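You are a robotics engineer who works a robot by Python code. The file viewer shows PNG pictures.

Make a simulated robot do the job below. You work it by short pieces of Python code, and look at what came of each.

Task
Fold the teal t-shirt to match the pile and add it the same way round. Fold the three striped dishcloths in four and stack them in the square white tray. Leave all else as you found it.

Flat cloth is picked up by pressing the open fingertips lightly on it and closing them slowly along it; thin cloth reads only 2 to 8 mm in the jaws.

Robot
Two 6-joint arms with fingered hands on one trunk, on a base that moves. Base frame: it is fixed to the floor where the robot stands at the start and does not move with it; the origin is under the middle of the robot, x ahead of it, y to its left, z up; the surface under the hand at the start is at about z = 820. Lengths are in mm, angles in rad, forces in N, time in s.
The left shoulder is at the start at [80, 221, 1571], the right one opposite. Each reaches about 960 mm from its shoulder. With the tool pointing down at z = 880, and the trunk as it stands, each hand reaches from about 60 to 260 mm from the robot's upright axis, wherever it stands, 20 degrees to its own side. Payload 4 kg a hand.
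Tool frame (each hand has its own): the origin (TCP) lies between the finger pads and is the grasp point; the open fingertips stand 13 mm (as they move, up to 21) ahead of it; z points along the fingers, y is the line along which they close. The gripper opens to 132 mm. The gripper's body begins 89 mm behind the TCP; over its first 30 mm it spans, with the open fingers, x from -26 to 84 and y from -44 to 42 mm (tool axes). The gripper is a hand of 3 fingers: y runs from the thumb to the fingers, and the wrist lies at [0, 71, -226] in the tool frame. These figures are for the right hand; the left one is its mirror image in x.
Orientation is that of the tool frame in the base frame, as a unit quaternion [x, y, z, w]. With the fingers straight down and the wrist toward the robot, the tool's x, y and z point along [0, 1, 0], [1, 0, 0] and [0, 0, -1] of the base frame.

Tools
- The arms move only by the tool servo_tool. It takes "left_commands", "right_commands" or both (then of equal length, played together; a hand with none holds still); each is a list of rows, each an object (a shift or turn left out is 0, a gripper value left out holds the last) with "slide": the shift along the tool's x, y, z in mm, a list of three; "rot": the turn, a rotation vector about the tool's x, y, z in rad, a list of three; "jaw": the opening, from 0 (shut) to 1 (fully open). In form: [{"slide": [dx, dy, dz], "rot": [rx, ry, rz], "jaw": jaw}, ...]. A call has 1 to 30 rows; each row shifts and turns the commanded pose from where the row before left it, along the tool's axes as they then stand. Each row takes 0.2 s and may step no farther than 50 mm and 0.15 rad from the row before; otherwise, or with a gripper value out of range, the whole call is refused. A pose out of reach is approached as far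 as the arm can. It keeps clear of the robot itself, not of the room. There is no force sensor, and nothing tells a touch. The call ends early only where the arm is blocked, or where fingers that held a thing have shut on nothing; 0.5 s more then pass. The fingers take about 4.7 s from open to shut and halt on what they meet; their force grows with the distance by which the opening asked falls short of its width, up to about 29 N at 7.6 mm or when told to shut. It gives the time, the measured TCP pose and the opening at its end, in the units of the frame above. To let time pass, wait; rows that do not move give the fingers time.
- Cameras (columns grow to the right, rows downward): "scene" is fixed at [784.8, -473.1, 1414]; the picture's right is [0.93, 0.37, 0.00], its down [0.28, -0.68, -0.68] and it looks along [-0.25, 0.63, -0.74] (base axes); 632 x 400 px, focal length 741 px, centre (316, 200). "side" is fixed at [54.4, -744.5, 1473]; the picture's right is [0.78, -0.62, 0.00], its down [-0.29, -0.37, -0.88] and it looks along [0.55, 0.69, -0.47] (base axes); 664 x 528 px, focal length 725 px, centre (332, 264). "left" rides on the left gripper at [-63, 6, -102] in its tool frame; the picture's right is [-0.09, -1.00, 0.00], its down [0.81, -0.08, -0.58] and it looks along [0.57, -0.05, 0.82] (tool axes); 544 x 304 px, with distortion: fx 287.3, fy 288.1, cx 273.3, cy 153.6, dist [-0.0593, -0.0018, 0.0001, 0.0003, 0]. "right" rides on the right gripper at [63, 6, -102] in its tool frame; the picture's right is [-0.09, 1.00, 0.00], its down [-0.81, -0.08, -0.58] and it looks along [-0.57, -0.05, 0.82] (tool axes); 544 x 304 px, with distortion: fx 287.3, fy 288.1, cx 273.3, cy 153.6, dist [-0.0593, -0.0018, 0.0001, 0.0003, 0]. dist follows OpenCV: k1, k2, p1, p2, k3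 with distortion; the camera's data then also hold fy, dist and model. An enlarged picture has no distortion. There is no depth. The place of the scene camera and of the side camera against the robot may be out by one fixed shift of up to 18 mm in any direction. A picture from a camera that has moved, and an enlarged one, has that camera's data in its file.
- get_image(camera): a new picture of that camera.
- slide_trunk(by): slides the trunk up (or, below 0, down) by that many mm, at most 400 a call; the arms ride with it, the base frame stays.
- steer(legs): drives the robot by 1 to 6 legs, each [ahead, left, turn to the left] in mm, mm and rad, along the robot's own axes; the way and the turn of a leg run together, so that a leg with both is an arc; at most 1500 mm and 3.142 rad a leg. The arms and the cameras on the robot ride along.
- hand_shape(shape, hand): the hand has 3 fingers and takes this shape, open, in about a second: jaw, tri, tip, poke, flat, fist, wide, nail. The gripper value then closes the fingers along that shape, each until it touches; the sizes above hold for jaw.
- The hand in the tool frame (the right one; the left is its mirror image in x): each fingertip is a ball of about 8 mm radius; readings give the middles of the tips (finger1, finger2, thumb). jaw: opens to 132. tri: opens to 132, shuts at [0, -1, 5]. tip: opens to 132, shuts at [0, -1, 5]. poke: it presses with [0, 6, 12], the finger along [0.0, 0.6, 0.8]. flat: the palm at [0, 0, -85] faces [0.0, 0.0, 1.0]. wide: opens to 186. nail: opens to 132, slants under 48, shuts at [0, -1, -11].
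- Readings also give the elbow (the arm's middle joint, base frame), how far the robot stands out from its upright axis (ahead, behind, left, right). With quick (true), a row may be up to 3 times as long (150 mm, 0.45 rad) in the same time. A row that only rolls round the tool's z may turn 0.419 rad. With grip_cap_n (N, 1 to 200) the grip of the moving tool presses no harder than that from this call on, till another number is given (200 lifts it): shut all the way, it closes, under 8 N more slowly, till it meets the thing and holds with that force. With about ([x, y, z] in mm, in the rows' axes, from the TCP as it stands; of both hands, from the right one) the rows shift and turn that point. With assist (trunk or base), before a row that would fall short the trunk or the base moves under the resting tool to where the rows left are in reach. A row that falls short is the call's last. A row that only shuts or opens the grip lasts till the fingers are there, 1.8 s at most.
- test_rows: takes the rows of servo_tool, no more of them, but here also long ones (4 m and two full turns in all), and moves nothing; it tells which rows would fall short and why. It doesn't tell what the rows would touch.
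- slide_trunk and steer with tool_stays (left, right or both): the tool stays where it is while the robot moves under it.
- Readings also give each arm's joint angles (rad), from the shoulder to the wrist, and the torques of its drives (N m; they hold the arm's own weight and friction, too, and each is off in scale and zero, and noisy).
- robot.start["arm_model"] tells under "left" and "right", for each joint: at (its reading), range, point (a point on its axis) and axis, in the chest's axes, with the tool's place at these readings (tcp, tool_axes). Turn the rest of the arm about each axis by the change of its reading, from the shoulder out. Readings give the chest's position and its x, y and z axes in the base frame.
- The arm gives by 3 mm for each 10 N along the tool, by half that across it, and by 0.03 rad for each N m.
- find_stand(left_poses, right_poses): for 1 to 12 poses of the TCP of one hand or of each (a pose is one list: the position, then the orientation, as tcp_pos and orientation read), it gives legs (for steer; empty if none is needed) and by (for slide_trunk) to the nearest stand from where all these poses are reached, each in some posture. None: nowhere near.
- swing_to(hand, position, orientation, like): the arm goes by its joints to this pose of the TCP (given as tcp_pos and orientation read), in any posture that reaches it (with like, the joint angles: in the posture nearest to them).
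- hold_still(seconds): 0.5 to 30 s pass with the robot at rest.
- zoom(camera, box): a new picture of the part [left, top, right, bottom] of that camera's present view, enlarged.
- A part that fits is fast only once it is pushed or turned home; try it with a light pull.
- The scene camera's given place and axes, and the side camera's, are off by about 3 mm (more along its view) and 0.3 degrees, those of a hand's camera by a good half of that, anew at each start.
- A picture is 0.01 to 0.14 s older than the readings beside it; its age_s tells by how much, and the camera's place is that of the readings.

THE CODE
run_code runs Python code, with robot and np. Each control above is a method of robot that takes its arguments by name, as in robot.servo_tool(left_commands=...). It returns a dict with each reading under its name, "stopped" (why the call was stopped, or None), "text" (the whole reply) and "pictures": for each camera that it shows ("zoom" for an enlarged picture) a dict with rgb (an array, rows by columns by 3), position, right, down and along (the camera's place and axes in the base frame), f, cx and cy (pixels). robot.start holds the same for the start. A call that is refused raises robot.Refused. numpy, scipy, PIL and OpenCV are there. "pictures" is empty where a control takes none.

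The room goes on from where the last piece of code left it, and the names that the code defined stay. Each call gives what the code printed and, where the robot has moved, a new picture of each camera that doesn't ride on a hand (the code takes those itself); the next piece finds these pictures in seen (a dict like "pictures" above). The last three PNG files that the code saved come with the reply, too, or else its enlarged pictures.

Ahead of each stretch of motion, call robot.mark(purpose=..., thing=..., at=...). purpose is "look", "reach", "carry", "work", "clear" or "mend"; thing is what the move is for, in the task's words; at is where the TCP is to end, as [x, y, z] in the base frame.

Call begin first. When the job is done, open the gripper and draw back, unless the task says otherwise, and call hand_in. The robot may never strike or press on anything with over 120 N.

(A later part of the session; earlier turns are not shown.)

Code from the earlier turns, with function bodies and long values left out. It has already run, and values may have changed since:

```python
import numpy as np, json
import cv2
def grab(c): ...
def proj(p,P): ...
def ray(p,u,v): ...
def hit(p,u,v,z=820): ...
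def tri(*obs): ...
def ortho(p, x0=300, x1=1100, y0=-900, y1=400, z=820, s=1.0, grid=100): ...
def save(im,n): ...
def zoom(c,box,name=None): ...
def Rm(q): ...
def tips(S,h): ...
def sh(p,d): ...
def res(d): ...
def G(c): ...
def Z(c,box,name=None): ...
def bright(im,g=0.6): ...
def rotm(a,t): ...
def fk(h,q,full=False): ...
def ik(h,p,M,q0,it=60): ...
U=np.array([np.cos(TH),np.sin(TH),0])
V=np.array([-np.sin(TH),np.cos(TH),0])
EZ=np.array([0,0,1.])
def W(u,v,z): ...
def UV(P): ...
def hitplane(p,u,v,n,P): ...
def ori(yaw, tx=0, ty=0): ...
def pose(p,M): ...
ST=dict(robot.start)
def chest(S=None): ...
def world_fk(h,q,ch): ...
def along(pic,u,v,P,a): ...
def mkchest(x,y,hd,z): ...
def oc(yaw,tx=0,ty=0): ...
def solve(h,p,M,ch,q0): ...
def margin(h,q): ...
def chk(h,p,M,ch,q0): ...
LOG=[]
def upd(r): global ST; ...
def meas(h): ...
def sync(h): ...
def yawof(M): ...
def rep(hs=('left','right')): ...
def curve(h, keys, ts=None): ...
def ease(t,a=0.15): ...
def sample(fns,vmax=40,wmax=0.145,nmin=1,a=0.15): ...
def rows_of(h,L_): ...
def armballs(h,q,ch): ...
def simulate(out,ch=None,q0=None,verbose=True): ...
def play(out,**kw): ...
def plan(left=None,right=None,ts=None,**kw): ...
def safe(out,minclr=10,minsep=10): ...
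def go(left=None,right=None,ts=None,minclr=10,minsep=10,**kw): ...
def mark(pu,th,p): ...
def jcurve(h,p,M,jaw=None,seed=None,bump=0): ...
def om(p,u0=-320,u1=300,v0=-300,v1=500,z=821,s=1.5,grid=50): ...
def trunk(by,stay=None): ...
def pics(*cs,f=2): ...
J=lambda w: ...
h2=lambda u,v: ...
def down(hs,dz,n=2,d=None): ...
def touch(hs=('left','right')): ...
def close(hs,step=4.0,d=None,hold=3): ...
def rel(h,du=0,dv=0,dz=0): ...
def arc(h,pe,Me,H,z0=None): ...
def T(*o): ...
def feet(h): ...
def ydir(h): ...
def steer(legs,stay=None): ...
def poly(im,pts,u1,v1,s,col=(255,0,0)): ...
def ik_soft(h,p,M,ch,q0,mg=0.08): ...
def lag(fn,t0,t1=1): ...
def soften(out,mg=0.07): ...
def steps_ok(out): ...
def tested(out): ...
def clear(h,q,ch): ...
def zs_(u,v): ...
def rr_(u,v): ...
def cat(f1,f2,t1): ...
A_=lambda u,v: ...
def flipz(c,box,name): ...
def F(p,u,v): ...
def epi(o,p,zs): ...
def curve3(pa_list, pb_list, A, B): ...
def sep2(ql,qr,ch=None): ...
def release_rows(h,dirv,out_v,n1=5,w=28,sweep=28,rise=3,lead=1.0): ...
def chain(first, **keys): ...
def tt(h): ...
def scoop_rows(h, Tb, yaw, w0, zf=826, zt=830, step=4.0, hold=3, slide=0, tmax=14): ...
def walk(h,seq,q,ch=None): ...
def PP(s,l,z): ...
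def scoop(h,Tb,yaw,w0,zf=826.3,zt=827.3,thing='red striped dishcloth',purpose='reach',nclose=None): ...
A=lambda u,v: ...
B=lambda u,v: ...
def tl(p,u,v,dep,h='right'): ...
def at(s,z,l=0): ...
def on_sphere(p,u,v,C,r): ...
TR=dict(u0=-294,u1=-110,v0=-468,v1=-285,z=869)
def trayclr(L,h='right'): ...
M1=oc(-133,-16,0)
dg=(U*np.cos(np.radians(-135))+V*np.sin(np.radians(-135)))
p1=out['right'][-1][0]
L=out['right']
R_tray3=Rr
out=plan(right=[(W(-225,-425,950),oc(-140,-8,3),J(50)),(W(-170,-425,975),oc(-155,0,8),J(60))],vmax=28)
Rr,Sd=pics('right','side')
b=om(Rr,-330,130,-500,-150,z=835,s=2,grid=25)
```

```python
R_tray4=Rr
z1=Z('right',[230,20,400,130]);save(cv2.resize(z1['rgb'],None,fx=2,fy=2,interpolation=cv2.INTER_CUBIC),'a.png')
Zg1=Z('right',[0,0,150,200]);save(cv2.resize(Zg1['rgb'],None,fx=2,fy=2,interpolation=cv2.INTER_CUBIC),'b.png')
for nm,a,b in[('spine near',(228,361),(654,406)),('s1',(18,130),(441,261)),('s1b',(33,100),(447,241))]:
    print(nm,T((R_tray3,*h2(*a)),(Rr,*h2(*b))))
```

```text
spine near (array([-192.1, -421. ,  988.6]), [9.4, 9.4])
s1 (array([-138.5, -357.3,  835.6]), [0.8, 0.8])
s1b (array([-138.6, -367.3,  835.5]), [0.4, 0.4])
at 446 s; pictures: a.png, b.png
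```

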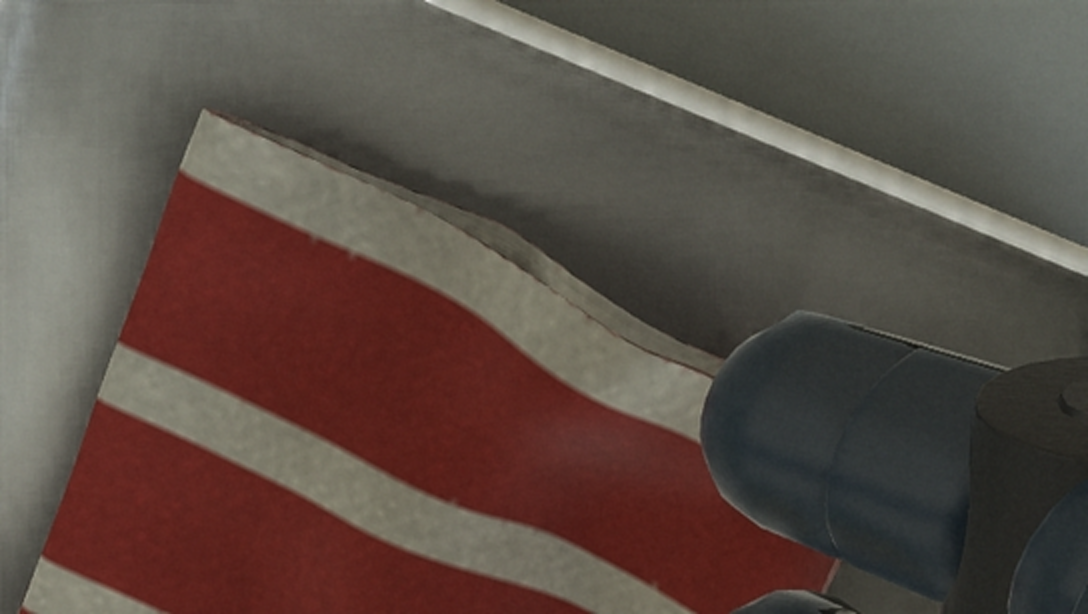

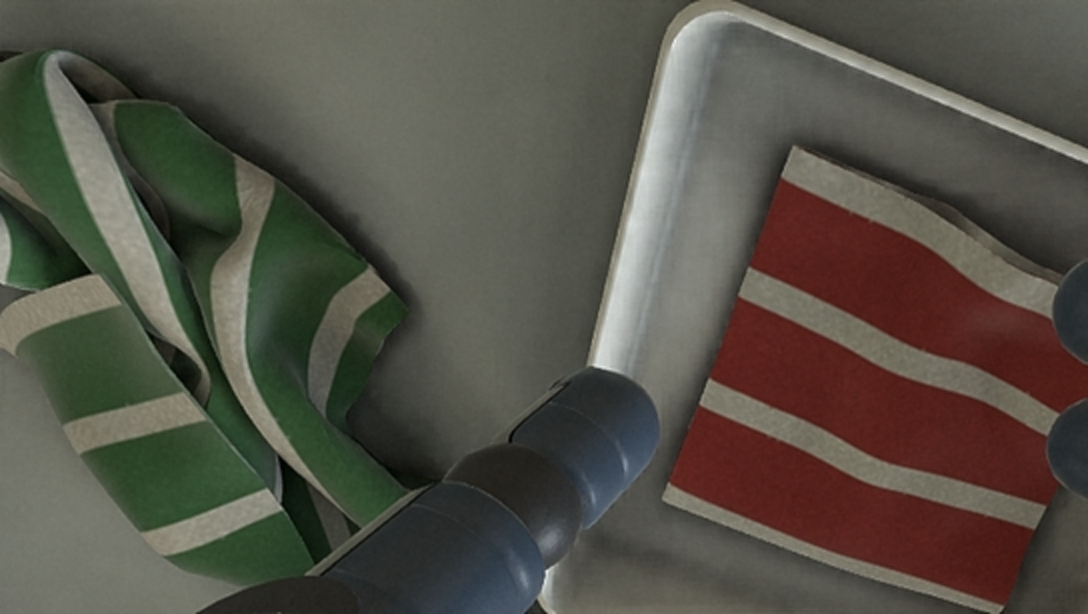

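```python
def ang(M):
    B=np.stack([U,V,EZ],1);N=B.T@M
    y=N[:,1];yaw=np.degrees(np.arctan2(y[1],y[0]));tx=np.degrees(np.arcsin(-y[2]))
    M0=oc(yaw,tx,0);D=M0.T@M;ty=np.degrees(np.arctan2(D[0,2],D[0,0]))
    if yaw>60: yaw-=360
    return [round(yaw),round(tx),round(ty)]
last=None
for s in LOG:
    if 'clock' not in s or s['clock']<150: continue
    row=[round(s['clock'],1)]
    for h in('left','right'):
        row+=[UV(s[h+'_tcp_pos']).round().astype(int).tolist(),ang(Rm(s[h+'_orientation'])),round(s[h+'_width'])]
    row.append(round(s['chest position'][2]))
    if row[1:]!=last: print(*row)
    last=row[1:]
```

```text
150.4 [97, 9, 1056] [52, -70, -91] 44 [-185, -270, 964] [-162, 1, 1] 33 1346
155.1 [-70, 186, 885] [-172, 0, 35] 44 [49, -120, 915] [-163, 0, 0] 33 1346
159.7 [-71, 185, 885] [-172, 0, 35] 44 [78, -144, 841] [-93, 16, 2] 25 1346
162.7 [-71, 185, 885] [-172, 0, 35] 44 [78, -142, 840] [-93, 15, 2] 0 1346
166.3 [-71, 185, 885] [-172, 0, 35] 44 [65, -125, 926] [-120, 5, 0] 2 1346
170.5 [-71, 186, 885] [-172, 0, 35] 44 [48, -119, 855] [-162, 10, 0] 36 1346
171.9 [-71, 186, 885] [-172, 0, 35] 44 [48, -119, 844] [-162, 2, 0] 30 1346
173.8 [-71, 186, 885] [-172, 0, 35] 44 [48, -119, 842] [-162, 2, 0] 14 1346
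175.9 [-71, 186, 885] [-172, 0, 35] 44 [49, -95, 935] [-160, 5, 0] 13 1346
178.5 [-71, 185, 1049] [-172, 0, 35] 44 [49, -95, 1100] [-160, 5, 0] 13 1510
180.8 [-45, 190, 985] [-172, 0, 45] 44 [-20, 30, 1131] [-155, 5, 0] 12 1510
183.8 [-83, 112, 1006] [-135, 0, 72] 44 [-20, 30, 1131] [-155, 5, 0] 12 1510
187.4 [-33, 71, 985] [-182, 0, 62] 44 [-20, 30, 1131] [-155, 5, 0] 12 1510
191.3 [-34, 71, 988] [-182, 0, 62] 0 [-20, 30, 1131] [-155, 5, 0] 12 1510
195.3 [-70, 180, 1180] [-168, 12, 0] 0 [-40, 60, 1091] [-158, 5, -20] 10 1510
198.0 [-70, 180, 1180] [-168, 12, 0] 0 [-42, 50, 1091] [-158, 5, -20] 45 1510
200.1 [-70, 180, 1180] [-168, 12, 0] 0 [-60, 30, 986] [-165, 0, -52] 45 1510
216.5 [-50, 180, 1180] [-200, 12, 0] 0 [-34, 108, 1051] [-122, 0, -50] 35 1510
228.7 [-51, 180, 1181] [-200, 12, 0] 0 [-75, 123, 1026] [-130, 0, -50] 36 1510
233.5 [-51, 180, 1181] [-200, 12, 0] 0 [-87, 149, 1004] [-130, 0, -50] 36 1510
238.0 [-51, 180, 1181] [-200, 12, 0] 0 [-93, 155, 1010] [-130, 0, -50] 8 1510
241.2 [-170, 240, 1080] [-178, 0, 0] 0 [-170, 51, 1081] [-160, 0, 0] 6 1510
247.7 [-26, 250, 915] [-178, -6, 0] 0 [-29, 42, 910] [-165, -6, 0] 6 1510
251.0 [-156, 247, 851] [-178, 28, 0] 0 [-146, 38, 850] [-176, 28, 0] 5 1510
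256.0 [-266, 356, 944] [-178, 25, 0] 36 [-122, 37, 896] [-92, 0, 0] 39 1510
257.4 [-266, 356, 944] [-178, 25, 0] 36 [-123, 48, 836] [-90, 0, 0] 37 1510
260.5 [-266, 356, 944] [-178, 25, 0] 36 [-123, 54, 832] [-90, 0, 0] 10 1510
262.7 [-266, 356, 944] [-178, 25, 0] 36 [-123, 49, 847] [-90, 0, 0] 42 1510
264.1 [-266, 356, 945] [-178, 25, 0] 36 [-124, 60, 835] [-90, 0, 0] 35 1510
266.0 [-266, 356, 944] [-178, 25, 0] 36 [-124, 74, 832] [-90, 0, 0] 12 1510
268.5 [-266, 356, 944] [-178, 25, 0] 36 [-122, 136, 898] [-90, -12, 0] 10 1510
270.6 [-266, 356, 944] [-178, 25, 0] 36 [-121, 62, 849] [-90, 10, 0] 10 1510
276.4 [-75, 70, 906] [-178, 0, 0] 26 [-90, -45, 991] [-135, 5, -38] 69 1510
278.2 [-68, 63, 836] [-178, 0, 0] 26 [-91, -44, 991] [-135, 5, -38] 69 1510
280.3 [-85, 62, 833] [-178, -6, 0] 8 [-90, -45, 991] [-135, 5, -38] 69 1510
282.0 [-87, 69, 871] [-178, 0, 0] 0 [-90, -45, 991] [-135, 5, -38] 69 1510
284.1 [-158, 38, 872] [-135, 4, 0] 46 [-70, -125, 1000] [-138, 5, -38] 51 1510
285.6 [-166, 33, 836] [-130, 3, 0] 45 [-71, -124, 1001] [-138, 5, -38] 51 1511
287.5 [-157, 43, 835] [-130, 5, 0] 20 [-70, -125, 1001] [-138, 5, -38] 51 1510
289.4 [-149, 54, 835] [-130, 0, 0] 45 [-71, -125, 1001] [-138, 5, -38] 51 1511
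291.3 [-139, 64, 834] [-130, 2, 0] 14 [-70, -125, 1001] [-138, 5, -38] 51 1510
292.6 [-134, 69, 832] [-130, 4, 0] 12 [-71, -125, 1001] [-138, 5, -38] 51 1510
294.4 [-125, 96, 885] [-138, 0, 0] 11 [-70, -125, 1000] [-138, 5, -38] 51 1510
298.0 [-90, 201, 1105] [-155, 12, 8] 11 [-10, 40, 1061] [-135, 3, -48] 44 1510
301.3 [-90, 201, 1105] [-155, 12, 8] 11 [-41, 114, 1093] [-154, 0, -45] 42 1510
306.4 [-90, 201, 1105] [-155, 12, 8] 11 [-53, 135, 1066] [-149, 0, -45] 9 1510
308.6 [-176, 188, 1078] [-170, 3, 15] 11 [-153, 102, 1086] [-146, 3, -15] 9 1510
309.2 [-176, 189, 1078] [-170, 3, 15] 11 [-153, 102, 1086] [-146, 3, -15] 9 1510
314.2 [-10, 232, 904] [-168, -6, 15] 11 [14, 146, 906] [-158, -6, -15] 9 1510
317.0 [-127, 194, 852] [-173, 28, 15] 11 [-99, 118, 864] [-168, 28, -15] 8 1510
319.4 [-124, 224, 839] [-173, 28, 15] 11 [-100, 137, 858] [-168, 28, -15] 8 1510
328.7 [25, 252, 884] [-174, -2, 10] 39 [41, 160, 888] [-152, -2, -18] 38 1510
330.7 [-160, 234, 872] [-200, 0, 0] 41 [-4, 25, 1011] [-130, 3, -48] 36 1510
333.6 [-150, 224, 832] [-208, 3, 0] 7 [-4, 25, 1011] [-130, 3, -48] 36 1510
334.8 [-146, 223, 860] [-205, 0, 0] 5 [-4, 25, 1011] [-130, 3, -48] 36 1510
338.4 [-6, 252, 838] [-132, 2, 0] 32 [-4, 25, 1010] [-130, 3, -48] 36 1510
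340.7 [-10, 247, 838] [-132, 2, 0] 10 [-4, 25, 1010] [-130, 3, -48] 36 1510
343.8 [-60, 184, 1180] [-168, 14, 8] 5 [-4, 25, 1010] [-130, 3, -48] 36 1510
349.8 [-134, 140, 1181] [-200, 16, 7] 5 [-4, 55, 1016] [-125, 3, -45] 38 1510
350.6 [-134, 140, 1180] [-200, 16, 7] 5 [-4, 55, 1016] [-125, 3, -45] 38 1510
357.4 [-125, 146, 1149] [-203, 16, 6] 5 [-78, 90, 1096] [-125, 4, -52] 24 1510
358.2 [-125, 146, 1148] [-203, 16, 6] 5 [-78, 90, 1096] [-125, 4, -52] 24 1510
360.9 [-125, 146, 1148] [-203, 16, 6] 5 [-123, 124, 1052] [-125, 4, -52] 23 1510
364.1 [-125, 146, 1148] [-203, 16, 6] 5 [-123, 125, 1052] [-125, 4, -52] 16 1510
366.3 [-125, 146, 1148] [-203, 16, 6] 5 [-123, 125, 1052] [-125, 4, -52] 10 1510
367.8 [-125, 146, 1148] [-203, 16, 6] 5 [-123, 125, 1052] [-125, 4, -52] 8 1510
371.0 [-125, 146, 1148] [-203, 16, 6] 5 [-123, 125, 1052] [-125, 4, -52] 3 1510
372.0 [-125, 146, 1148] [-203, 16, 6] 5 [-123, 125, 1052] [-125, 4, -52] 1 1510
373.8 [-124, 152, 1176] [-203, 16, 6] 5 [-114, 111, 1022] [-125, 4, -52] 1 1510
376.7 [-125, 152, 1177] [-203, 16, 6] 5 [-106, 104, 991] [-125, 4, -52] 12 1510
380.1 [-125, 152, 1177] [-203, 16, 6] 5 [-82, 98, 978] [-125, 4, -52] 12 1510
381.5 [-124, 152, 1177] [-203, 16, 6] 5 [-64, 98, 981] [-125, 4, -52] 12 1510
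383.6 [-125, 152, 1177] [-203, 16, 6] 5 [-64, 97, 981] [-125, 4, -52] 0 1510
386.3 [-199, 273, 1096] [-176, 0, 0] 4 [-194, 65, 1076] [-156, 0, 0] 0 1510
386.8 [-199, 273, 1096] [-176, 0, 0] 4 [-195, 65, 1076] [-156, 0, 0] 0 1510
390.9 [-46, 274, 925] [-178, -6, 0] 4 [-48, 63, 908] [-163, -6, 0] 0 1510
393.9 [-174, 288, 851] [-184, 28, 0] 4 [-171, 77, 851] [-170, 28, -3] 0 1510
399.1 [-275, 355, 944] [-178, 25, 0] 33 [-199, 120, 924] [-125, 10, 0] 44 1510
401.1 [-274, 356, 944] [-178, 25, 0] 33 [-146, 280, 865] [-94, -2, 0] 49 1510
402.4 [-275, 355, 944] [-178, 25, 0] 33 [-145, 281, 835] [-92, -2, 0] 49 1511
404.7 [-274, 355, 944] [-178, 25, 0] 33 [-145, 265, 832] [-92, -3, 0] 16 1510
406.9 [-275, 356, 944] [-178, 25, 0] 33 [-145, 258, 834] [-92, -6, 1] 0 1510
408.9 [-274, 355, 944] [-178, 25, 0] 33 [-148, 195, 892] [-93, 10, 0] 0 1510
411.7 [-274, 355, 944] [-178, 25, 0] 33 [-151, 126, 854] [-93, 30, 0] 0 1510
418.7 [-275, 355, 944] [-178, 25, 0] 33 [-188, 85, 900] [-135, 0, 0] 49 1510
421.8 [-275, 356, 944] [-178, 25, 0] 33 [-191, 84, 835] [-138, 4, 0] 30 1510
424.1 [-275, 355, 945] [-178, 25, 0] 33 [-183, 91, 832] [-138, 10, 0] 12 1510
425.7 [-275, 355, 944] [-178, 25, 0] 33 [-175, 96, 894] [-138, 0, 0] 11 1510
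432.1 [-274, 354, 944] [-178, 25, 0] 33 [-194, -372, 1025] [-135, 0, 16] 10 1510
434.6 [-274, 354, 944] [-178, 25, 0] 33 [-212, -378, 920] [-135, 0, 0] 10 1510
436.2 [-274, 354, 944] [-178, 25, 0] 33 [-222, -401, 868] [-122, -5, 0] 10 1510
438.5 [-274, 354, 945] [-178, 25, 0] 33 [-188, -362, 938] [-108, 0, 0] 10 1510
441.1 [-274, 354, 944] [-178, 25, 0] 33 [-223, -401, 862] [-126, -6, 0] 9 1510
444.3 [-274, 354, 944] [-178, 25, 0] 33 [-245, -424, 911] [-133, -16, 0] 28 1510
445.8 [-274, 354, 944] [-178, 25, 0] 33 [-170, -426, 975] [-155, 0, 8] 58 1510
at 446 s; pictures: none, as the robot has not moved
```

```python
mark('reach','green striped dishcloth',W(-25,-365,935))
out=plan(right=[(W(-90,-405,962),oc(-150,0,8),J(46)),(W(-25,-372,935),oc(-145,0,6),J(46))],vmax=30)
if safe(out): play(out)
rep(('right',))
Rr,=pics('right')
Zg2=Z('right',[100,0,400,190]);save(cv2.resize(Zg2['rgb'],None,fx=2,fy=2,interpolation=cv2.INTER_CUBIC),'b.png')
b=om(Rr,-130,130,-450,-190,z=835,s=3,grid=25)
save(b,'c.png')
```

```text
rows 7 [ikerr,jmargin,clear,dq] {'right': [0, 0.51, (126, 'cam/right'), 0.11]} sep 361 {'right': [0.64, 0.64, 0.0, 0.83, 0.69, -1.28, 1.59]}
right uvz [ -24.2 -371.9  935.5] err [0.8 0.2 0.5] ang 0.004 w 45.2 tipz [931.8 928.7 931.9] q [0.642, 0.618, 0.0, 0.871, 0.695, -1.299, 1.599] clr (139, 'palm/top')
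t 447.7 chest [122.3, -30.7, 1510.4]
at 448 s; pictures: scene, side, a.png, b.png, c.png
```

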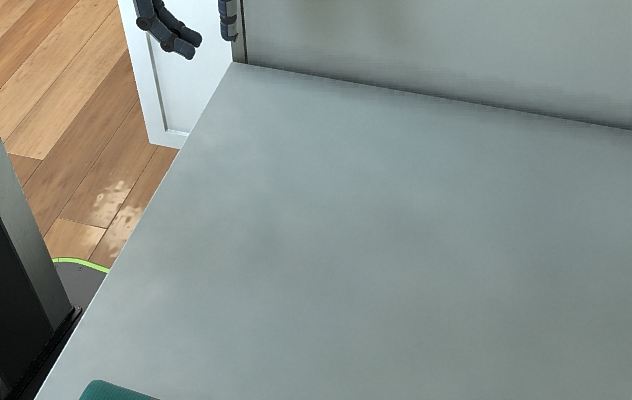

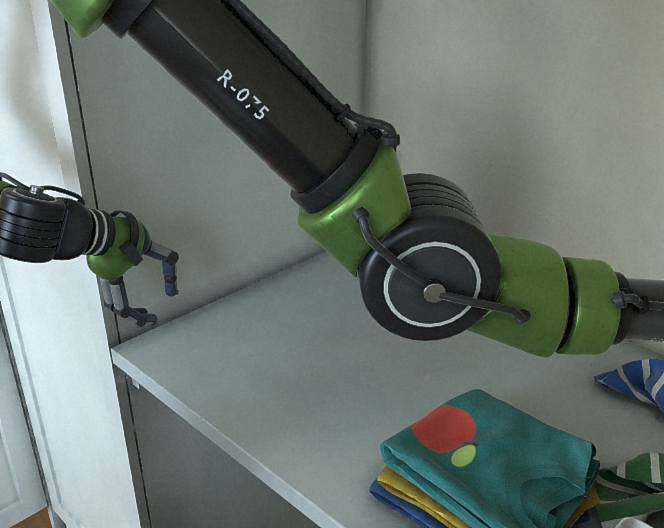

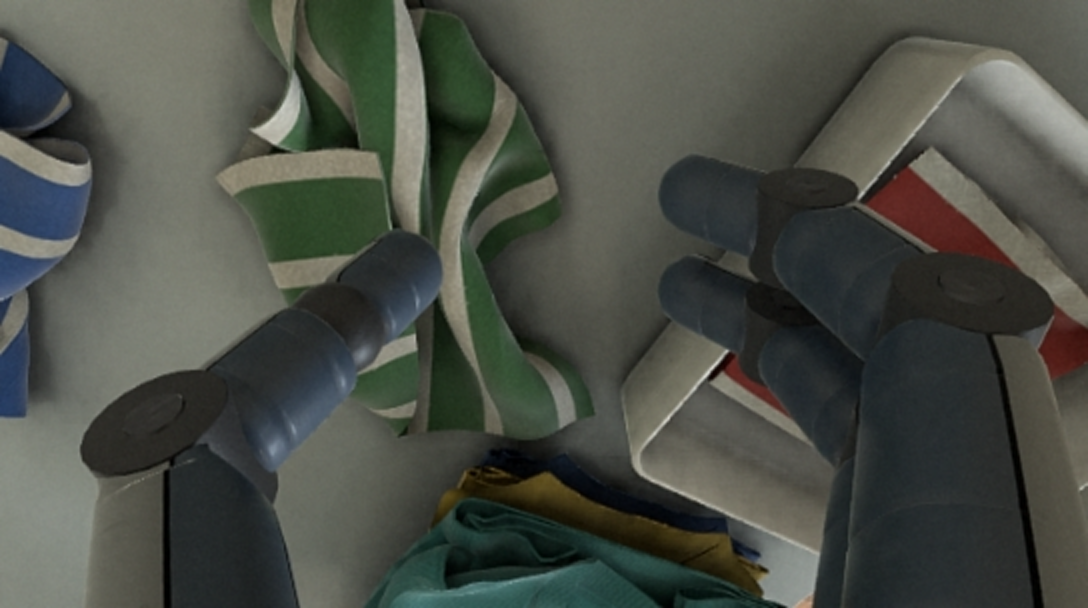

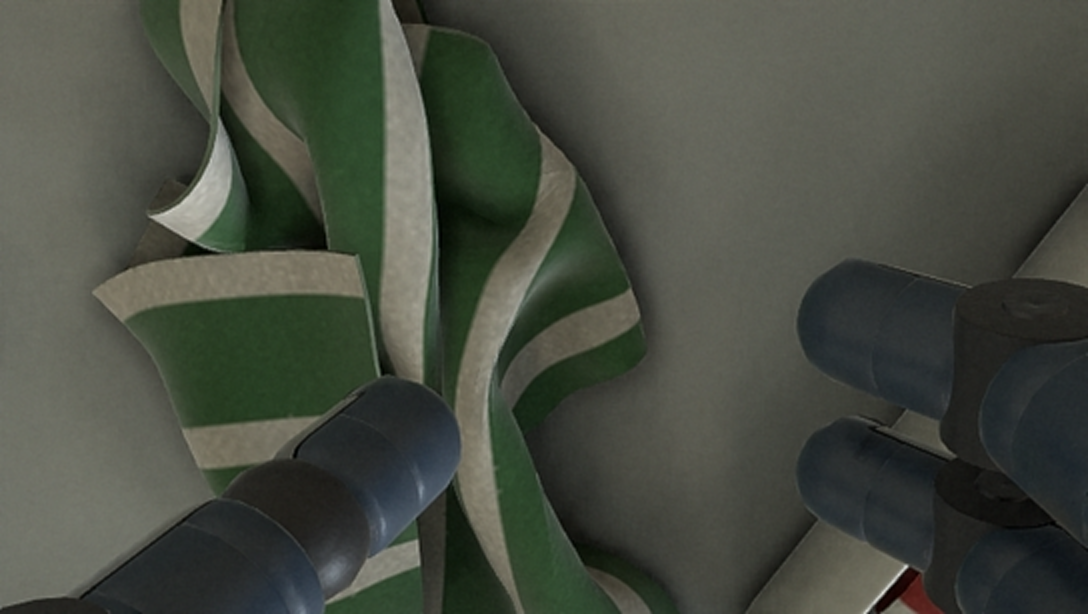

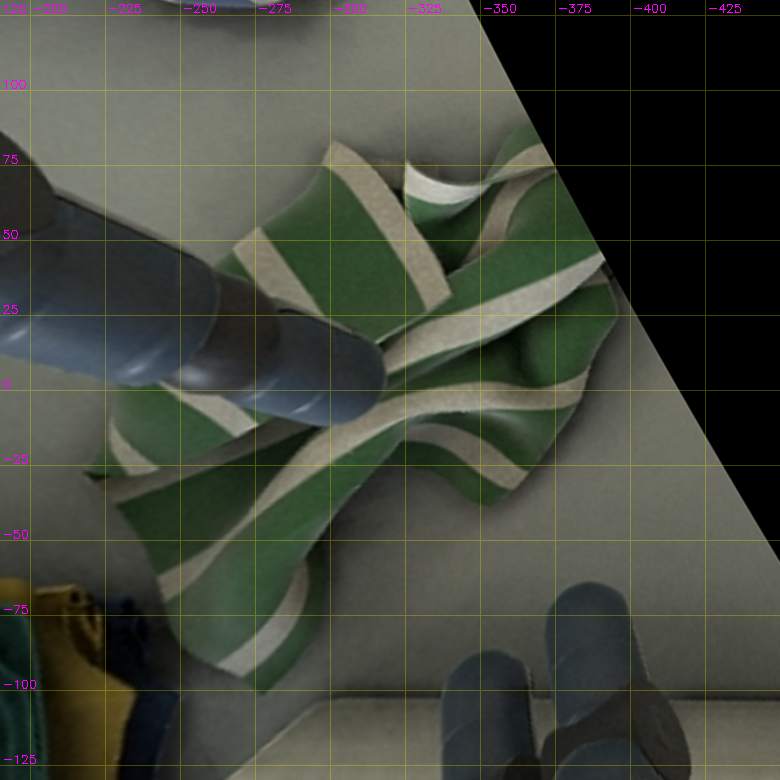

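```python
for nm,a,b in[('A tip',(408,310),(645,362)),('A stripe1',(372,266),(631,289)),('A stripe2',(391,291),(639,321)),('C tip',(100,273),(358,254)),('C stripe',(122,307),(364,297)),('edge stripe2a',(236,153),(536,123)),('edge stripe2b',(274,181),(577,175)),('D side end',(88,272),(243,251))]:
    print(nm,T((Zg1,*h2(*a)),(Zg2,*h2(*b))))
Sd=G('side');print(proj(Sd,W(70,-325,860)),proj(Sd,W(30,-340,860)),proj(Sd,W(-37,-352,825)))
z=Z('right',[95,20,215,120]);Zg3=z;save(cv2.resize(z['rgb'],None,fx=2,fy=2,interpolation=cv2.INTER_CUBIC),'a.png')
z=Z('right',[200,20,320,160]);Zg4=z;save(cv2.resize(z['rgb'],None,fx=2,fy=2,interpolation=cv2.INTER_CUBIC),'b.png')
Zs=Z('side',[584,430,664,510],'c.png')
print(UV(Rr['position']))
```

```text
A tip (array([ -40.5, -352. ,  829.1]), [2.1, 2.1])
A stripe1 (array([ -28.5, -364.7,  829.7]), [0.3, 0.3])
A stripe2 (array([ -34.4, -358.4,  828.7]), [0.2, 0.2])
C tip (array([  27.5, -350.5,  861.6]), [0.3, 0.3])
C stripe (array([  23.2, -341.8,  860.2]), [0.7, 0.7])
edge stripe2a (array([   8.3, -387.5,  836.4]), [0.3, 0.3])
edge stripe2b (array([  -4.2, -383.6,  839.2]), [0.9, 0.9])
D side end (array([  56.4, -329.4,  830.7]), [2.7, 2.7])
[723.37259869 458.35573507] [724.477125   481.91662895] [706.299367   541.91881413]
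[ 1.0000e+00 -4.1760e+02  1.0443e+03]
at 448 s; pictures: a.png, b.png, c.png
```

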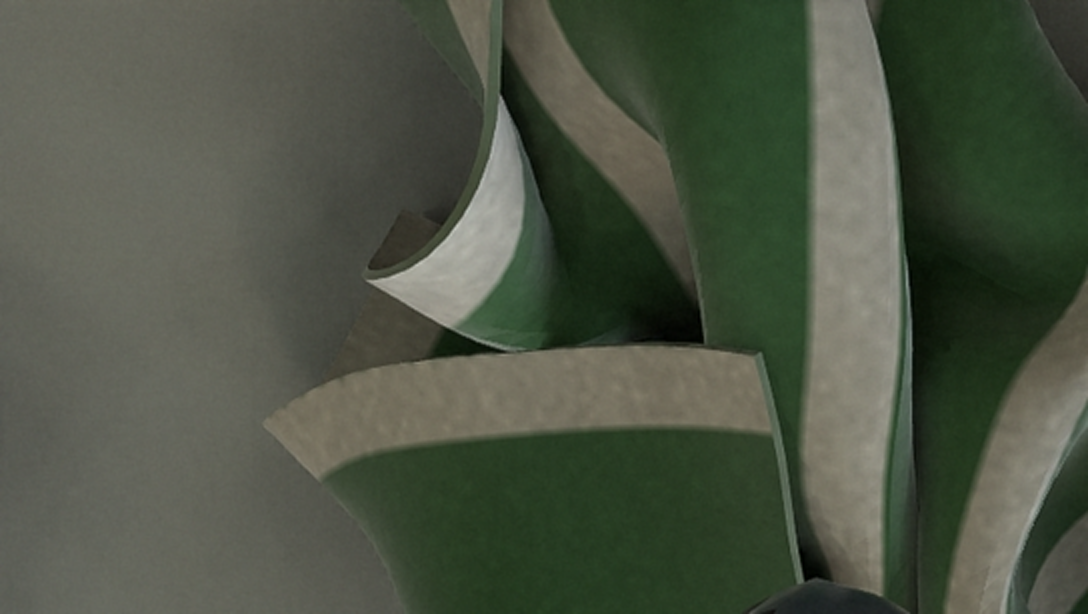

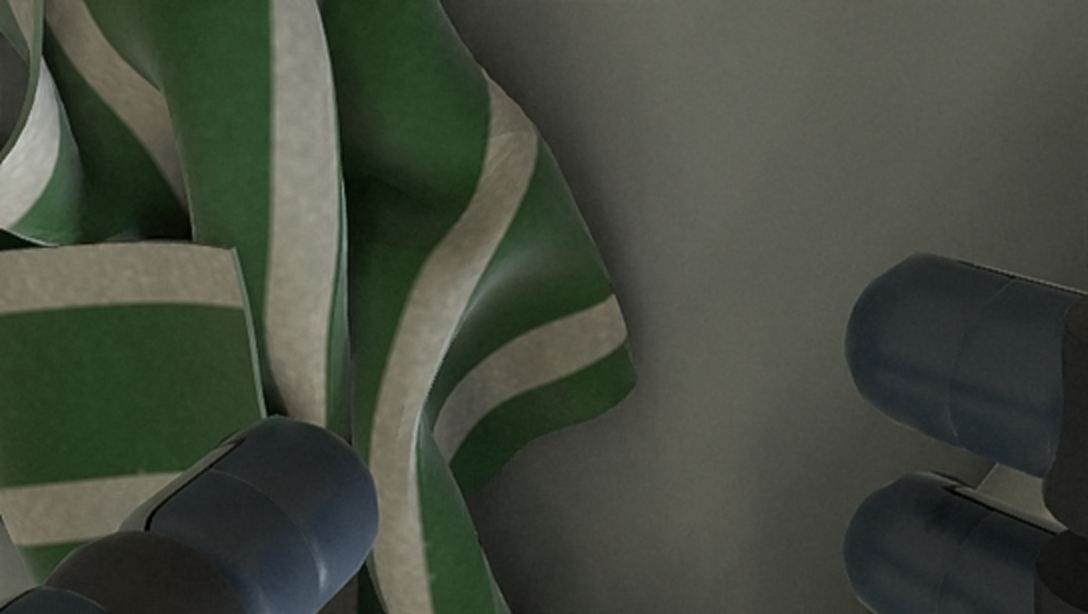

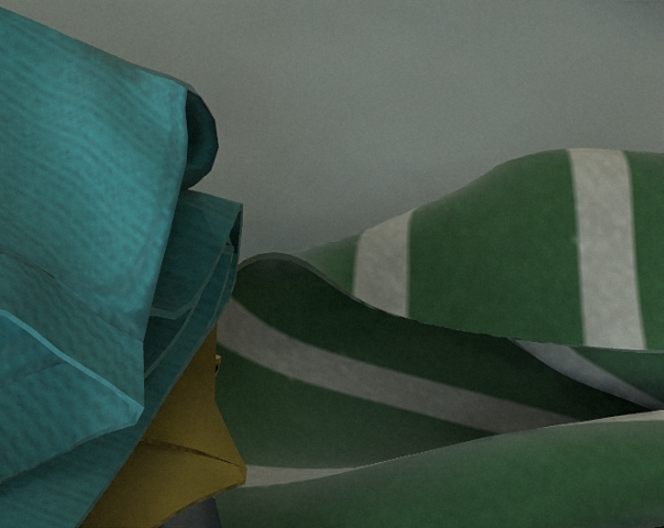

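```python
A_=lambda u,v:(Zg2,*h2(u,v));B_=lambda u,v:(Zg1,*h2(u,v))
print('ridge stripe L',curve3([(385,100),(384,200),(381,260),(381,310),(381,360)],[(44,70),(47,90),(58,130),(85,200),(110,255),(135,300),(165,335),(190,362)],A_,B_))
print('ridge stripe R',curve3([(420,80),(432,180),(428,280),(422,370)],[(55,62),(65,75),(95,125),(130,190),(160,270),(185,330),(208,380)],A_,B_))
print('2nd ridge L',curve3([(520,230),(490,280),(466,340),(457,400)],[(238,160),(243,225),(215,262),(212,310),(222,365),(250,420),(290,465)],A_,B_))
print('white edge',curve3([(330,251),(280,251),(200,255),(140,266),(95,291)],[(100,273),(60,282),(25,297),(0,315)],A_,B_))
print('stripe lower',curve3([(330,294),(280,295),(200,303),(150,312)],[(122,307),(80,314),(45,328),(16,352)],A_,B_))
print('stripe2',T((Zg1,*h2(193,393)),(Zs,570+60,348)), T((Zg1,*h2(207,417)),(Zs,583,346)))
print('stripe3',T((Zg1,*h2(266,490)),(Zs,408,318)), T((Zg1,*h2(281,509)),(Zs,353,296)))
```

```text
ridge stripe L [([34.0, -380.0, 861.0], 0.2), ([27.0, -364.0, 862.0], 0.2), ([23.0, -352.0, 861.0], 0.2), ([19.0, -341.0, 858.0], 0.2), ([16.0, -326.0, 849.0], 0.0)]
ridge stripe R [([30.0, -386.0, 855.0], 0.2), ([21.0, -370.0, 857.0], 0.2), ([13.0, -352.0, 858.0], 0.2), ([6.0, -332.0, 856.0], 0.0)]
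2nd ridge L [([1.0, -368.0, 847.0], 0.0), ([2.0, -357.0, 855.0], 0.0), ([1.0, -343.0, 856.0], 0.0), ([-3.0, -330.0, 858.0], 0.2)]
white edge [([34.0, -346.0, 854.0], 0.0), ([44.0, -340.0, 853.0], 0.0), ([60.0, -328.0, 846.0], 0.0), ([73.0, -316.0, 841.0], 0.0), ([84.0, -304.0, 832.0], 7.4)]
stripe lower [([31.0, -335.0, 850.0], 0.2), ([41.0, -330.0, 851.0], 0.0), ([56.0, -318.0, 848.0], 0.0), ([68.0, -306.0, 841.0], 0.0)]
stripe2 (array([  59.7, -266.9,  784.2]), [2.2, 2.2]) (array([  52. , -260.1,  786.5]), [1.4, 1.4])
stripe3 (array([  26.8, -235.2,  791.7]), [3.3, 3.3]) (array([  21.7, -226.5,  792.6]), [5.2, 5.2])
at 448 s; pictures: none, as the robot has not moved
```

```python
mark('look','green striped dishcloth',W(55,-385,925))
out=plan(right=[(W(55,-385,925),oc(-165,6,10),J(40))],vmax=25)
if safe(out): play(out)
rep(('right',))
Rr,=pics('right')
Zg5=Z('right',[140,0,400,190]);save(cv2.resize(Zg5['rgb'],None,fx=2,fy=2,interpolation=cv2.INTER_CUBIC),'b.png')
b=om(Rr,-80,180,-460,-200,z=840,s=3,grid=25)
save(b,'c.png')
```

```text
rows 4 [ikerr,jmargin,clear,dq] {'right': [0, 0.37, (163, 'cam/right'), 0.16]} sep 385 {'right': [0.56, 0.83, 0.0, 0.4, 0.82, -0.76, 1.67]}
right uvz [  56.  -385.4  925.7] err [ 1.1 -0.3  0.7] ang 0.002 w 39.8 tipz [920.  915.6 924.9] q [0.559, 0.791, 0.0, 0.494, 0.784, -0.791, 1.717] clr (163, 'cam/right')
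t 449.2 chest [122.4, -30.9, 1510.4]
at 449 s; pictures: scene, side, a.png, b.png, c.png
```

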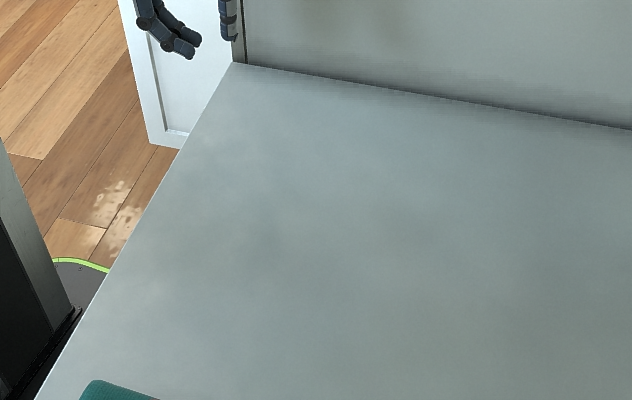

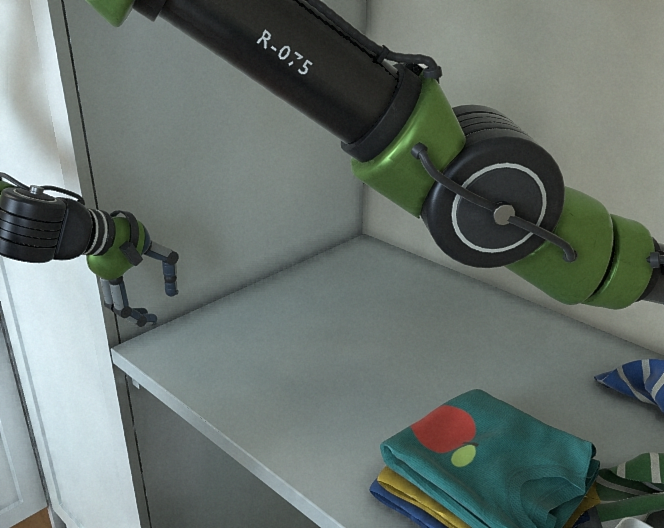

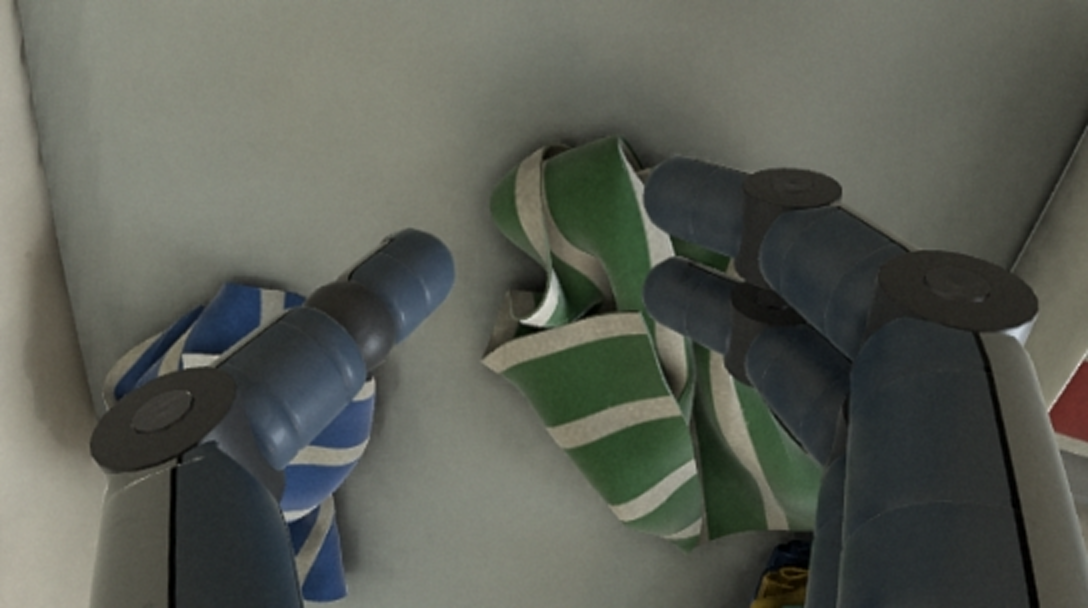

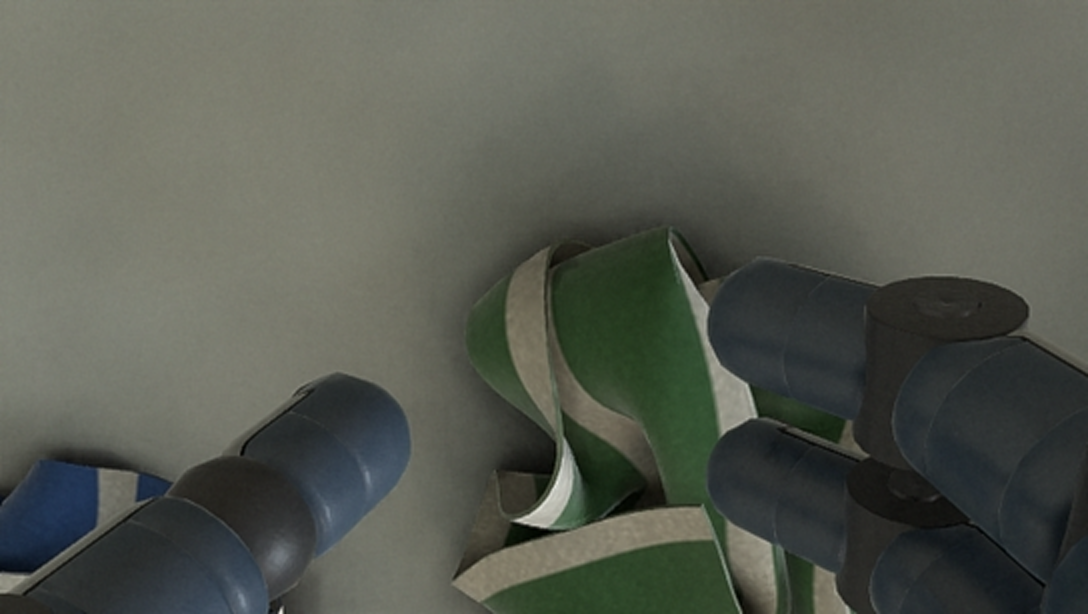

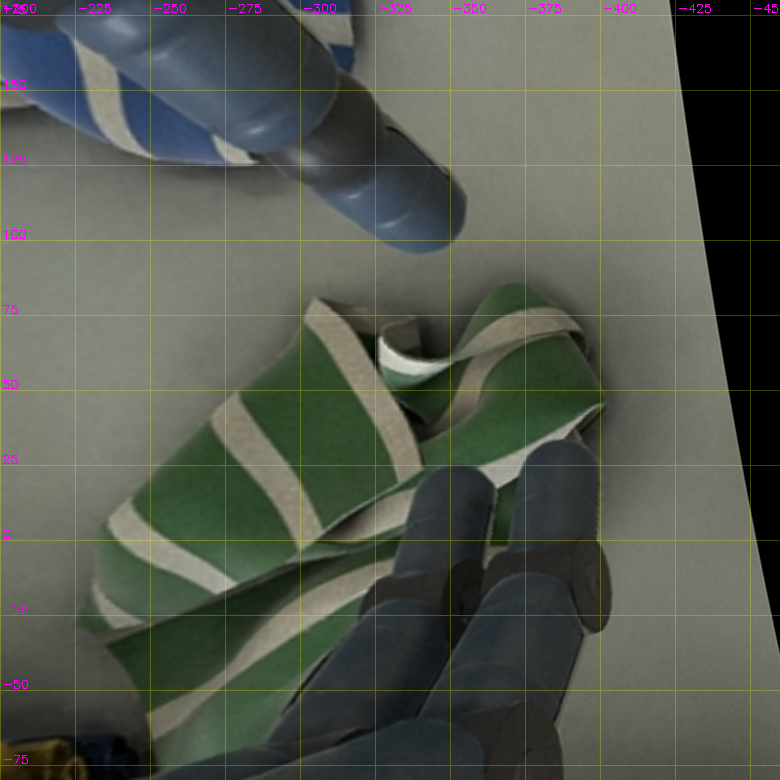

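```python
z=Z('right',[230,110,360,230]);Zg6=z;save(cv2.resize(z['rgb'],None,fx=2,fy=2,interpolation=cv2.INTER_CUBIC),'a.png')
ch=chest();q=np.array(ST['right_joint angles'])
import copy
print(type(ch),ch if not isinstance(ch,dict) else ch.keys())
```

```text
<class 'tuple'> (array([ 122.4,  -30.9, 1510.4]), array([[ 1.0e+00, -1.1e-03,  1.8e-03],
       [ 1.1e-03,  1.0e+00, -6.0e-04],
       [-1.8e-03,  6.0e-04,  1.0e+00]]))
at 449 s; pictures: a.png
```

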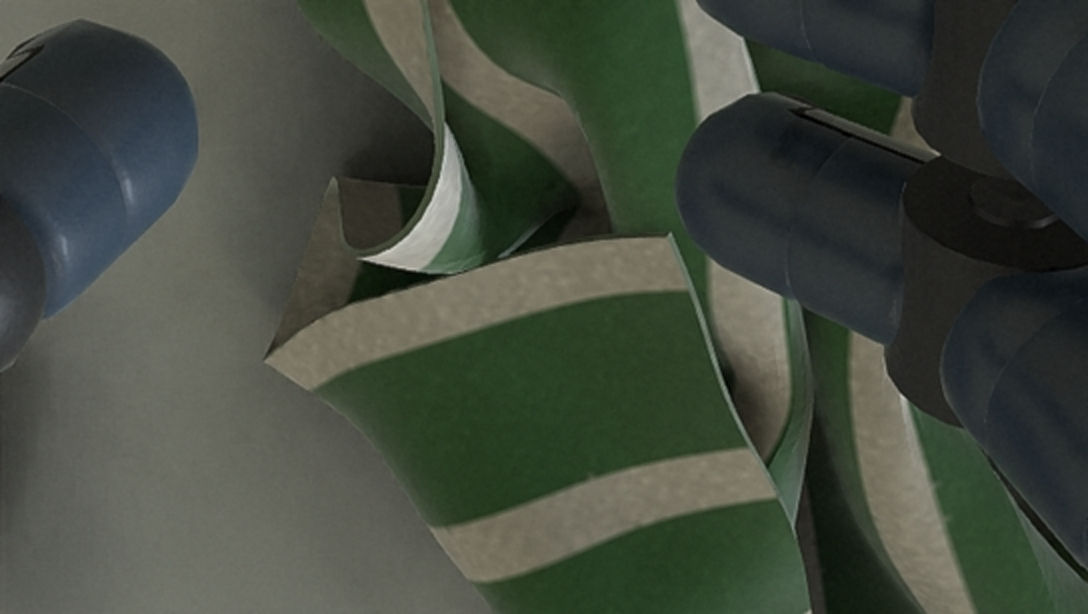

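```python
A_=lambda u,v:(Zg6,*h2(u,v));B_=lambda u,v:(Zg3,*h2(u,v));C_=lambda u,v:(Zg1,*h2(u,v))
print('C',T(A_(670,235),B_(760,352)),T(A_(670,235),C_(100,273)))
print('C stripe',T(A_(690,290),B_(775,435)),T(A_(690,290),C_(122,307)))
print('stripe2',T(A_(747,447),C_(193,393)),T(A_(778,497),C_(207,417)))
print('white edge',curve3([(620,236),(560,246),(500,260),(440,278),(380,297),(320,318)],[(760,352),(700,343),(620,344),(540,350),(460,355),(380,366),(320,385),(265,423)],A_,B_))
print('wave',curve3([(430,20),(437,90),(440,160),(425,205),(395,240)],[(497,0),(493,100),(470,185),(440,235),(405,262),(368,275)],A_,B_))
print('valley L',curve3([(460,97),(490,115),(540,150),(575,185)],[(505,50),(530,90),(560,130),(630,195),(690,280)],A_,B_))
print('valley R',curve3([(470,45),(520,78),(560,92)],[(548,0),(575,65),(625,115),(660,143)],A_,B_))
print('ridge silhouette', [UV(hit(Zg6,*h2(*a),z=z)).tolist() for a in[(570,100),(595,170),(610,230)] for z in(845,)])
for dz in(0,-80,-150):
  c2=(ch[0]+EZ*dz,ch[1]);print('trunk',dz)
  walk('right',[(W(50,-360,900),oc(-190,-5,0)),(W(45,-335,850),oc(-215,-15,0)),(W(45,-335,850),oc(-225,-15,0)),(W(45,-335,850),oc(-215,-25,0))],q,c2)
```

```text
C (array([  27.1, -352. ,  864.5]), [0.2, 0.2]) (array([  26.7, -350.9,  862.4]), [0.3, 0.3])
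C stripe (array([  22.5, -343.9,  863. ]), [0.3, 0.3]) (array([  22. , -342.6,  861.4]), [0.7, 0.7])
stripe2 (array([   7.1, -317.4,  856. ]), [0.2, 0.2]) (array([   1.3, -312.2,  858.6]), [0.0, 0.0])
white edge [([33.0, -348.0, 859.0], 0.0), ([40.0, -343.0, 856.0], 0.0), ([48.0, -337.0, 852.0], 0.0), ([55.0, -331.0, 850.0], 0.0), ([64.0, -325.0, 848.0], 0.0), ([73.0, -316.0, 843.0], 0.0)]
wave [([63.0, -371.0, 859.0], 2.8), ([60.0, -366.0, 866.0], 0.0), ([58.0, -358.0, 869.0], 0.0), ([59.0, -351.0, 868.0], 0.0), ([62.0, -344.0, 865.0], 0.0)]
valley L [([57.0, -366.0, 866.0], 0.0), ([53.0, -370.0, 880.0], 0.0), ([47.0, -371.0, 891.0], 0.0), ([40.0, -350.0, 849.0], 0.2)]
valley R [([57.0, -371.0, 861.0], 0.0), ([50.0, -376.0, 882.0], 0.0), ([46.0, -382.0, 900.0], 0.0)]
ridge silhouette [[42.7, -360.2, 845.0], [37.0, -350.7, 845.0], [32.9, -341.9, 845.0]]
trunk 0
   r [  50. -360.  900.] [ 0.49  1.01  0.    0.03  0.44 -0.52  2.4 ] 26 0.0 (157, 'fore/camera')
   r [  45. -335.  850.] [ 0.43  0.98  0.    0.03 -0.04 -0.55  3.  ] 76 0.0 (145, 'cam/top')
   r [  45. -335.  850.] [ 0.42  0.98  0.    0.03 -0.14 -0.56  3.  ] 111 0.0 (155, 'cam/top')
   r [  45. -335.  850.] [ 0.43  1.    0.    0.03 -0.02 -0.73  3.  ] 101 0.0 (154, 'cam/top')
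trunk -80
   r [  50. -360.  900.] [ 0.49  0.83  0.    0.64  0.31 -0.92  2.59] 0 0.41 (157, 'cam/top')
   r [  45. -335.  850.] [ 0.43  1.07  0.    0.03 -0.04 -0.66  3.  ] 52 0.0 (123, 'cam/top')
   r [  45. -335.  850.] [ 0.42  1.08  0.    0.03 -0.15 -0.68  3.  ] 97 0.0 (134, 'cam/top')
   r [  45. -335.  850.] [ 0.43  1.09  0.    0.03 -0.02 -0.83  3.  ] 71 0.0 (130, 'cam/top')
trunk -150
   r [  50. -360.  900.] [ 0.49  0.79  0.    0.91  0.27 -1.15  2.67] 0 0.34 (157, 'cam/top')
   r [  45. -335.  850.] [ 0.43  0.94  0.    0.5  -0.03 -1.01  3.  ] 47 0.0 (112, 'cam/top')
   r [  45. -335.  850.] [ 0.42  0.99  0.    0.41 -0.12 -0.97  3.  ] 93 0.0 (120, 'cam/top')
   r [  45. -335.  850.] [ 0.43  0.99  0.    0.43 -0.02 -1.14  3.  ] 53 0.0 (116, 'cam/top')
at 449 s; pictures: none, as the robot has not moved
```

```python
def pose_thumb(Tb,M,w):
    # TCP pose that puts the thumb ball at Tb (uvz)
    return W(*Tb)-M@np.array([0,-(w/2+9),4.5])
Mg=oc(-147,30,0);w=29
pg=pose_thumb((37,-319,863),Mg,w)
print(UV(pg),[UV(pg+Mg@np.array([s*12,w/2+8,5])).tolist() for s in(-1,1)])
mark('reach','green striped dishcloth',pg)
out=plan(right=[(pg+EZ*40-U*4-V*3,Mg,J(w)),(pg+EZ*18-U*2-V*1.5,Mg,J(w)),(pg,Mg,J(w))],vmax=16)
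if safe(out): play(out)
rep(('right',));print(feet('right'))
Rr,=pics('right')
z=Z('right',[170,60,380,210]);save(cv2.resize(z['rgb'],None,fx=2,fy=2,interpolation=cv2.INTER_CUBIC),'b.png')
```

```text
[  18.  -331.3  855.1] [[-2.7, -330.5, 839.6], [10.3, -350.6, 839.6]]
rows 15 [ikerr,jmargin,clear,dq] {'right': [49, 0.1, (62, 'palm/top'), 0.26]} sep 386 {'right': [0.71, 0.8, 0.0, 0.14, 1.37, -1.19, 1.0]}
right uvz [  56.  -385.4  925.7] err [ 1.1 -0.3  0.7] ang 0.002 w 39.8 tipz [920.  915.6 924.9] q [0.559, 0.791, 0.0, 0.494, 0.784, -0.791, 1.717] clr (163, 'cam/right')
t 449.2 chest [122.4, -30.9, 1510.4]
[[32.4, -404.9, 920.0], [27.9, -381.5, 915.6], [83.7, -378.0, 924.9]]
at 449 s; pictures: a.png, b.png
```

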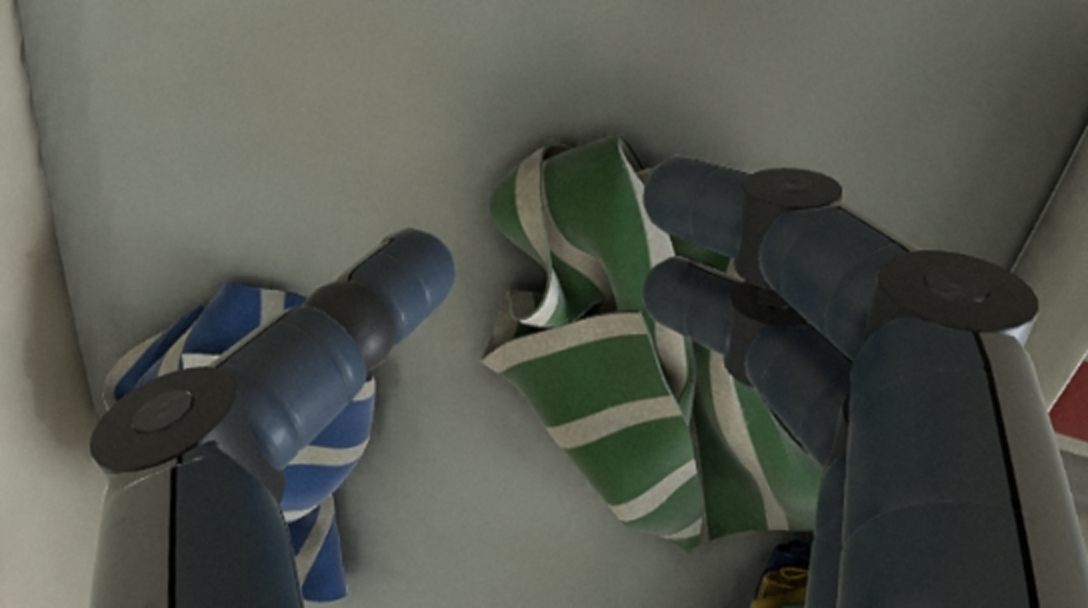

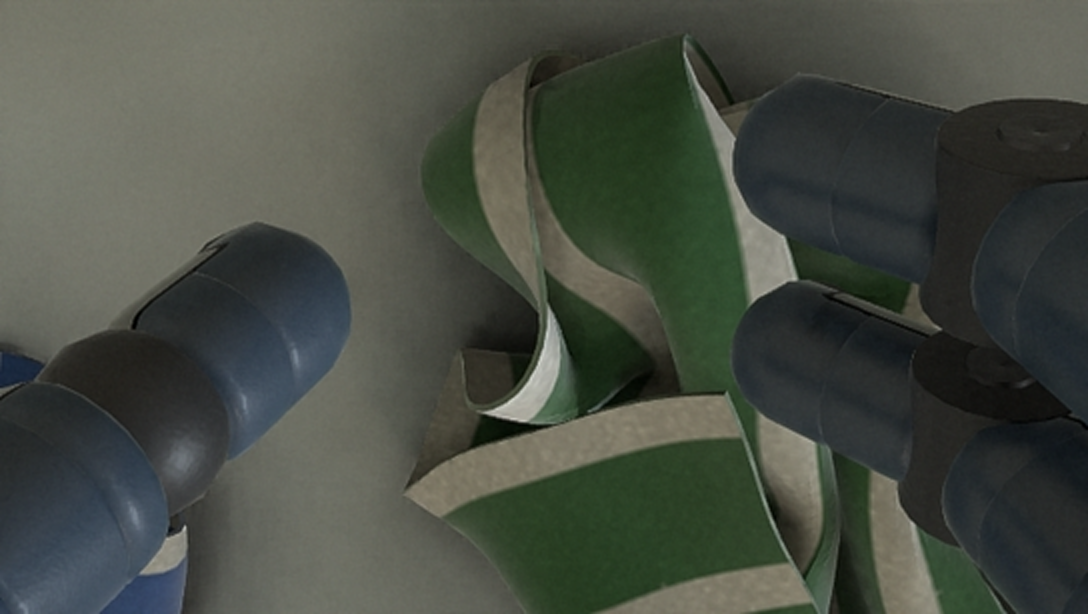

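```python
mark('reach','green striped dishcloth',pg)
trunk(-90,'both');rep()
out=plan(right=[(pg+EZ*40-U*4-V*3,Mg,J(w)),(pg+EZ*18-U*2-V*1.5,Mg,J(w)),(pg,Mg,J(w))],vmax=18)
if safe(out): play(out)
rep(('right',));print(feet('right'))
Rr,=pics('right')
z=Z('right',[170,60,380,210]);save(cv2.resize(z['rgb'],None,fx=2,fy=2,interpolation=cv2.INTER_CUBIC),'b.png')
```

```text
left uvz [-274.8  354.2  944.9] err [ 0.3 -0.7 -0.1] ang 0.006 w 32.8 tipz [930.1 928.9 951.8] q [-1.141, -0.782, 0.0, 2.44, -1.101, -1.36, -1.77] clr (34, 'cam/left')
right uvz [  55.8 -385.1  926. ] err [0.8 0.  1. ] ang 0.005 w 39.8 tipz [920.3 915.6 925.3] q [0.559, 0.682, 0.0, 0.962, 0.609, -1.066, 2.005] clr (164, 'cam/right')
t 451.1 chest [122.1, -30.7, 1420.5]
rows 11 [ikerr,jmargin,clear,dq] {'right': [0, 0.38, (33, 'palm/top'), 0.15]} sep 332 {'right': [0.72, 0.77, 0.0, 0.42, 1.29, -1.3, 1.25]}
right uvz [  18.7 -331.5  855.3] err [ 0.7 -0.1  0.2] ang 0.004 w 29.4 tipz [840.2 839.2 863.5] q [0.721, 0.738, 0.0, 0.485, 1.288, -1.318, 1.281] clr (36, 'palm/top')
t 453.9 chest [121.7, -30.9, 1420.5]
[[10.5, -350.5, 840.2], [-2.3, -330.9, 839.2], [37.8, -319.1, 863.5]]
at 454 s; pictures: scene, side, a.png, b.png
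```

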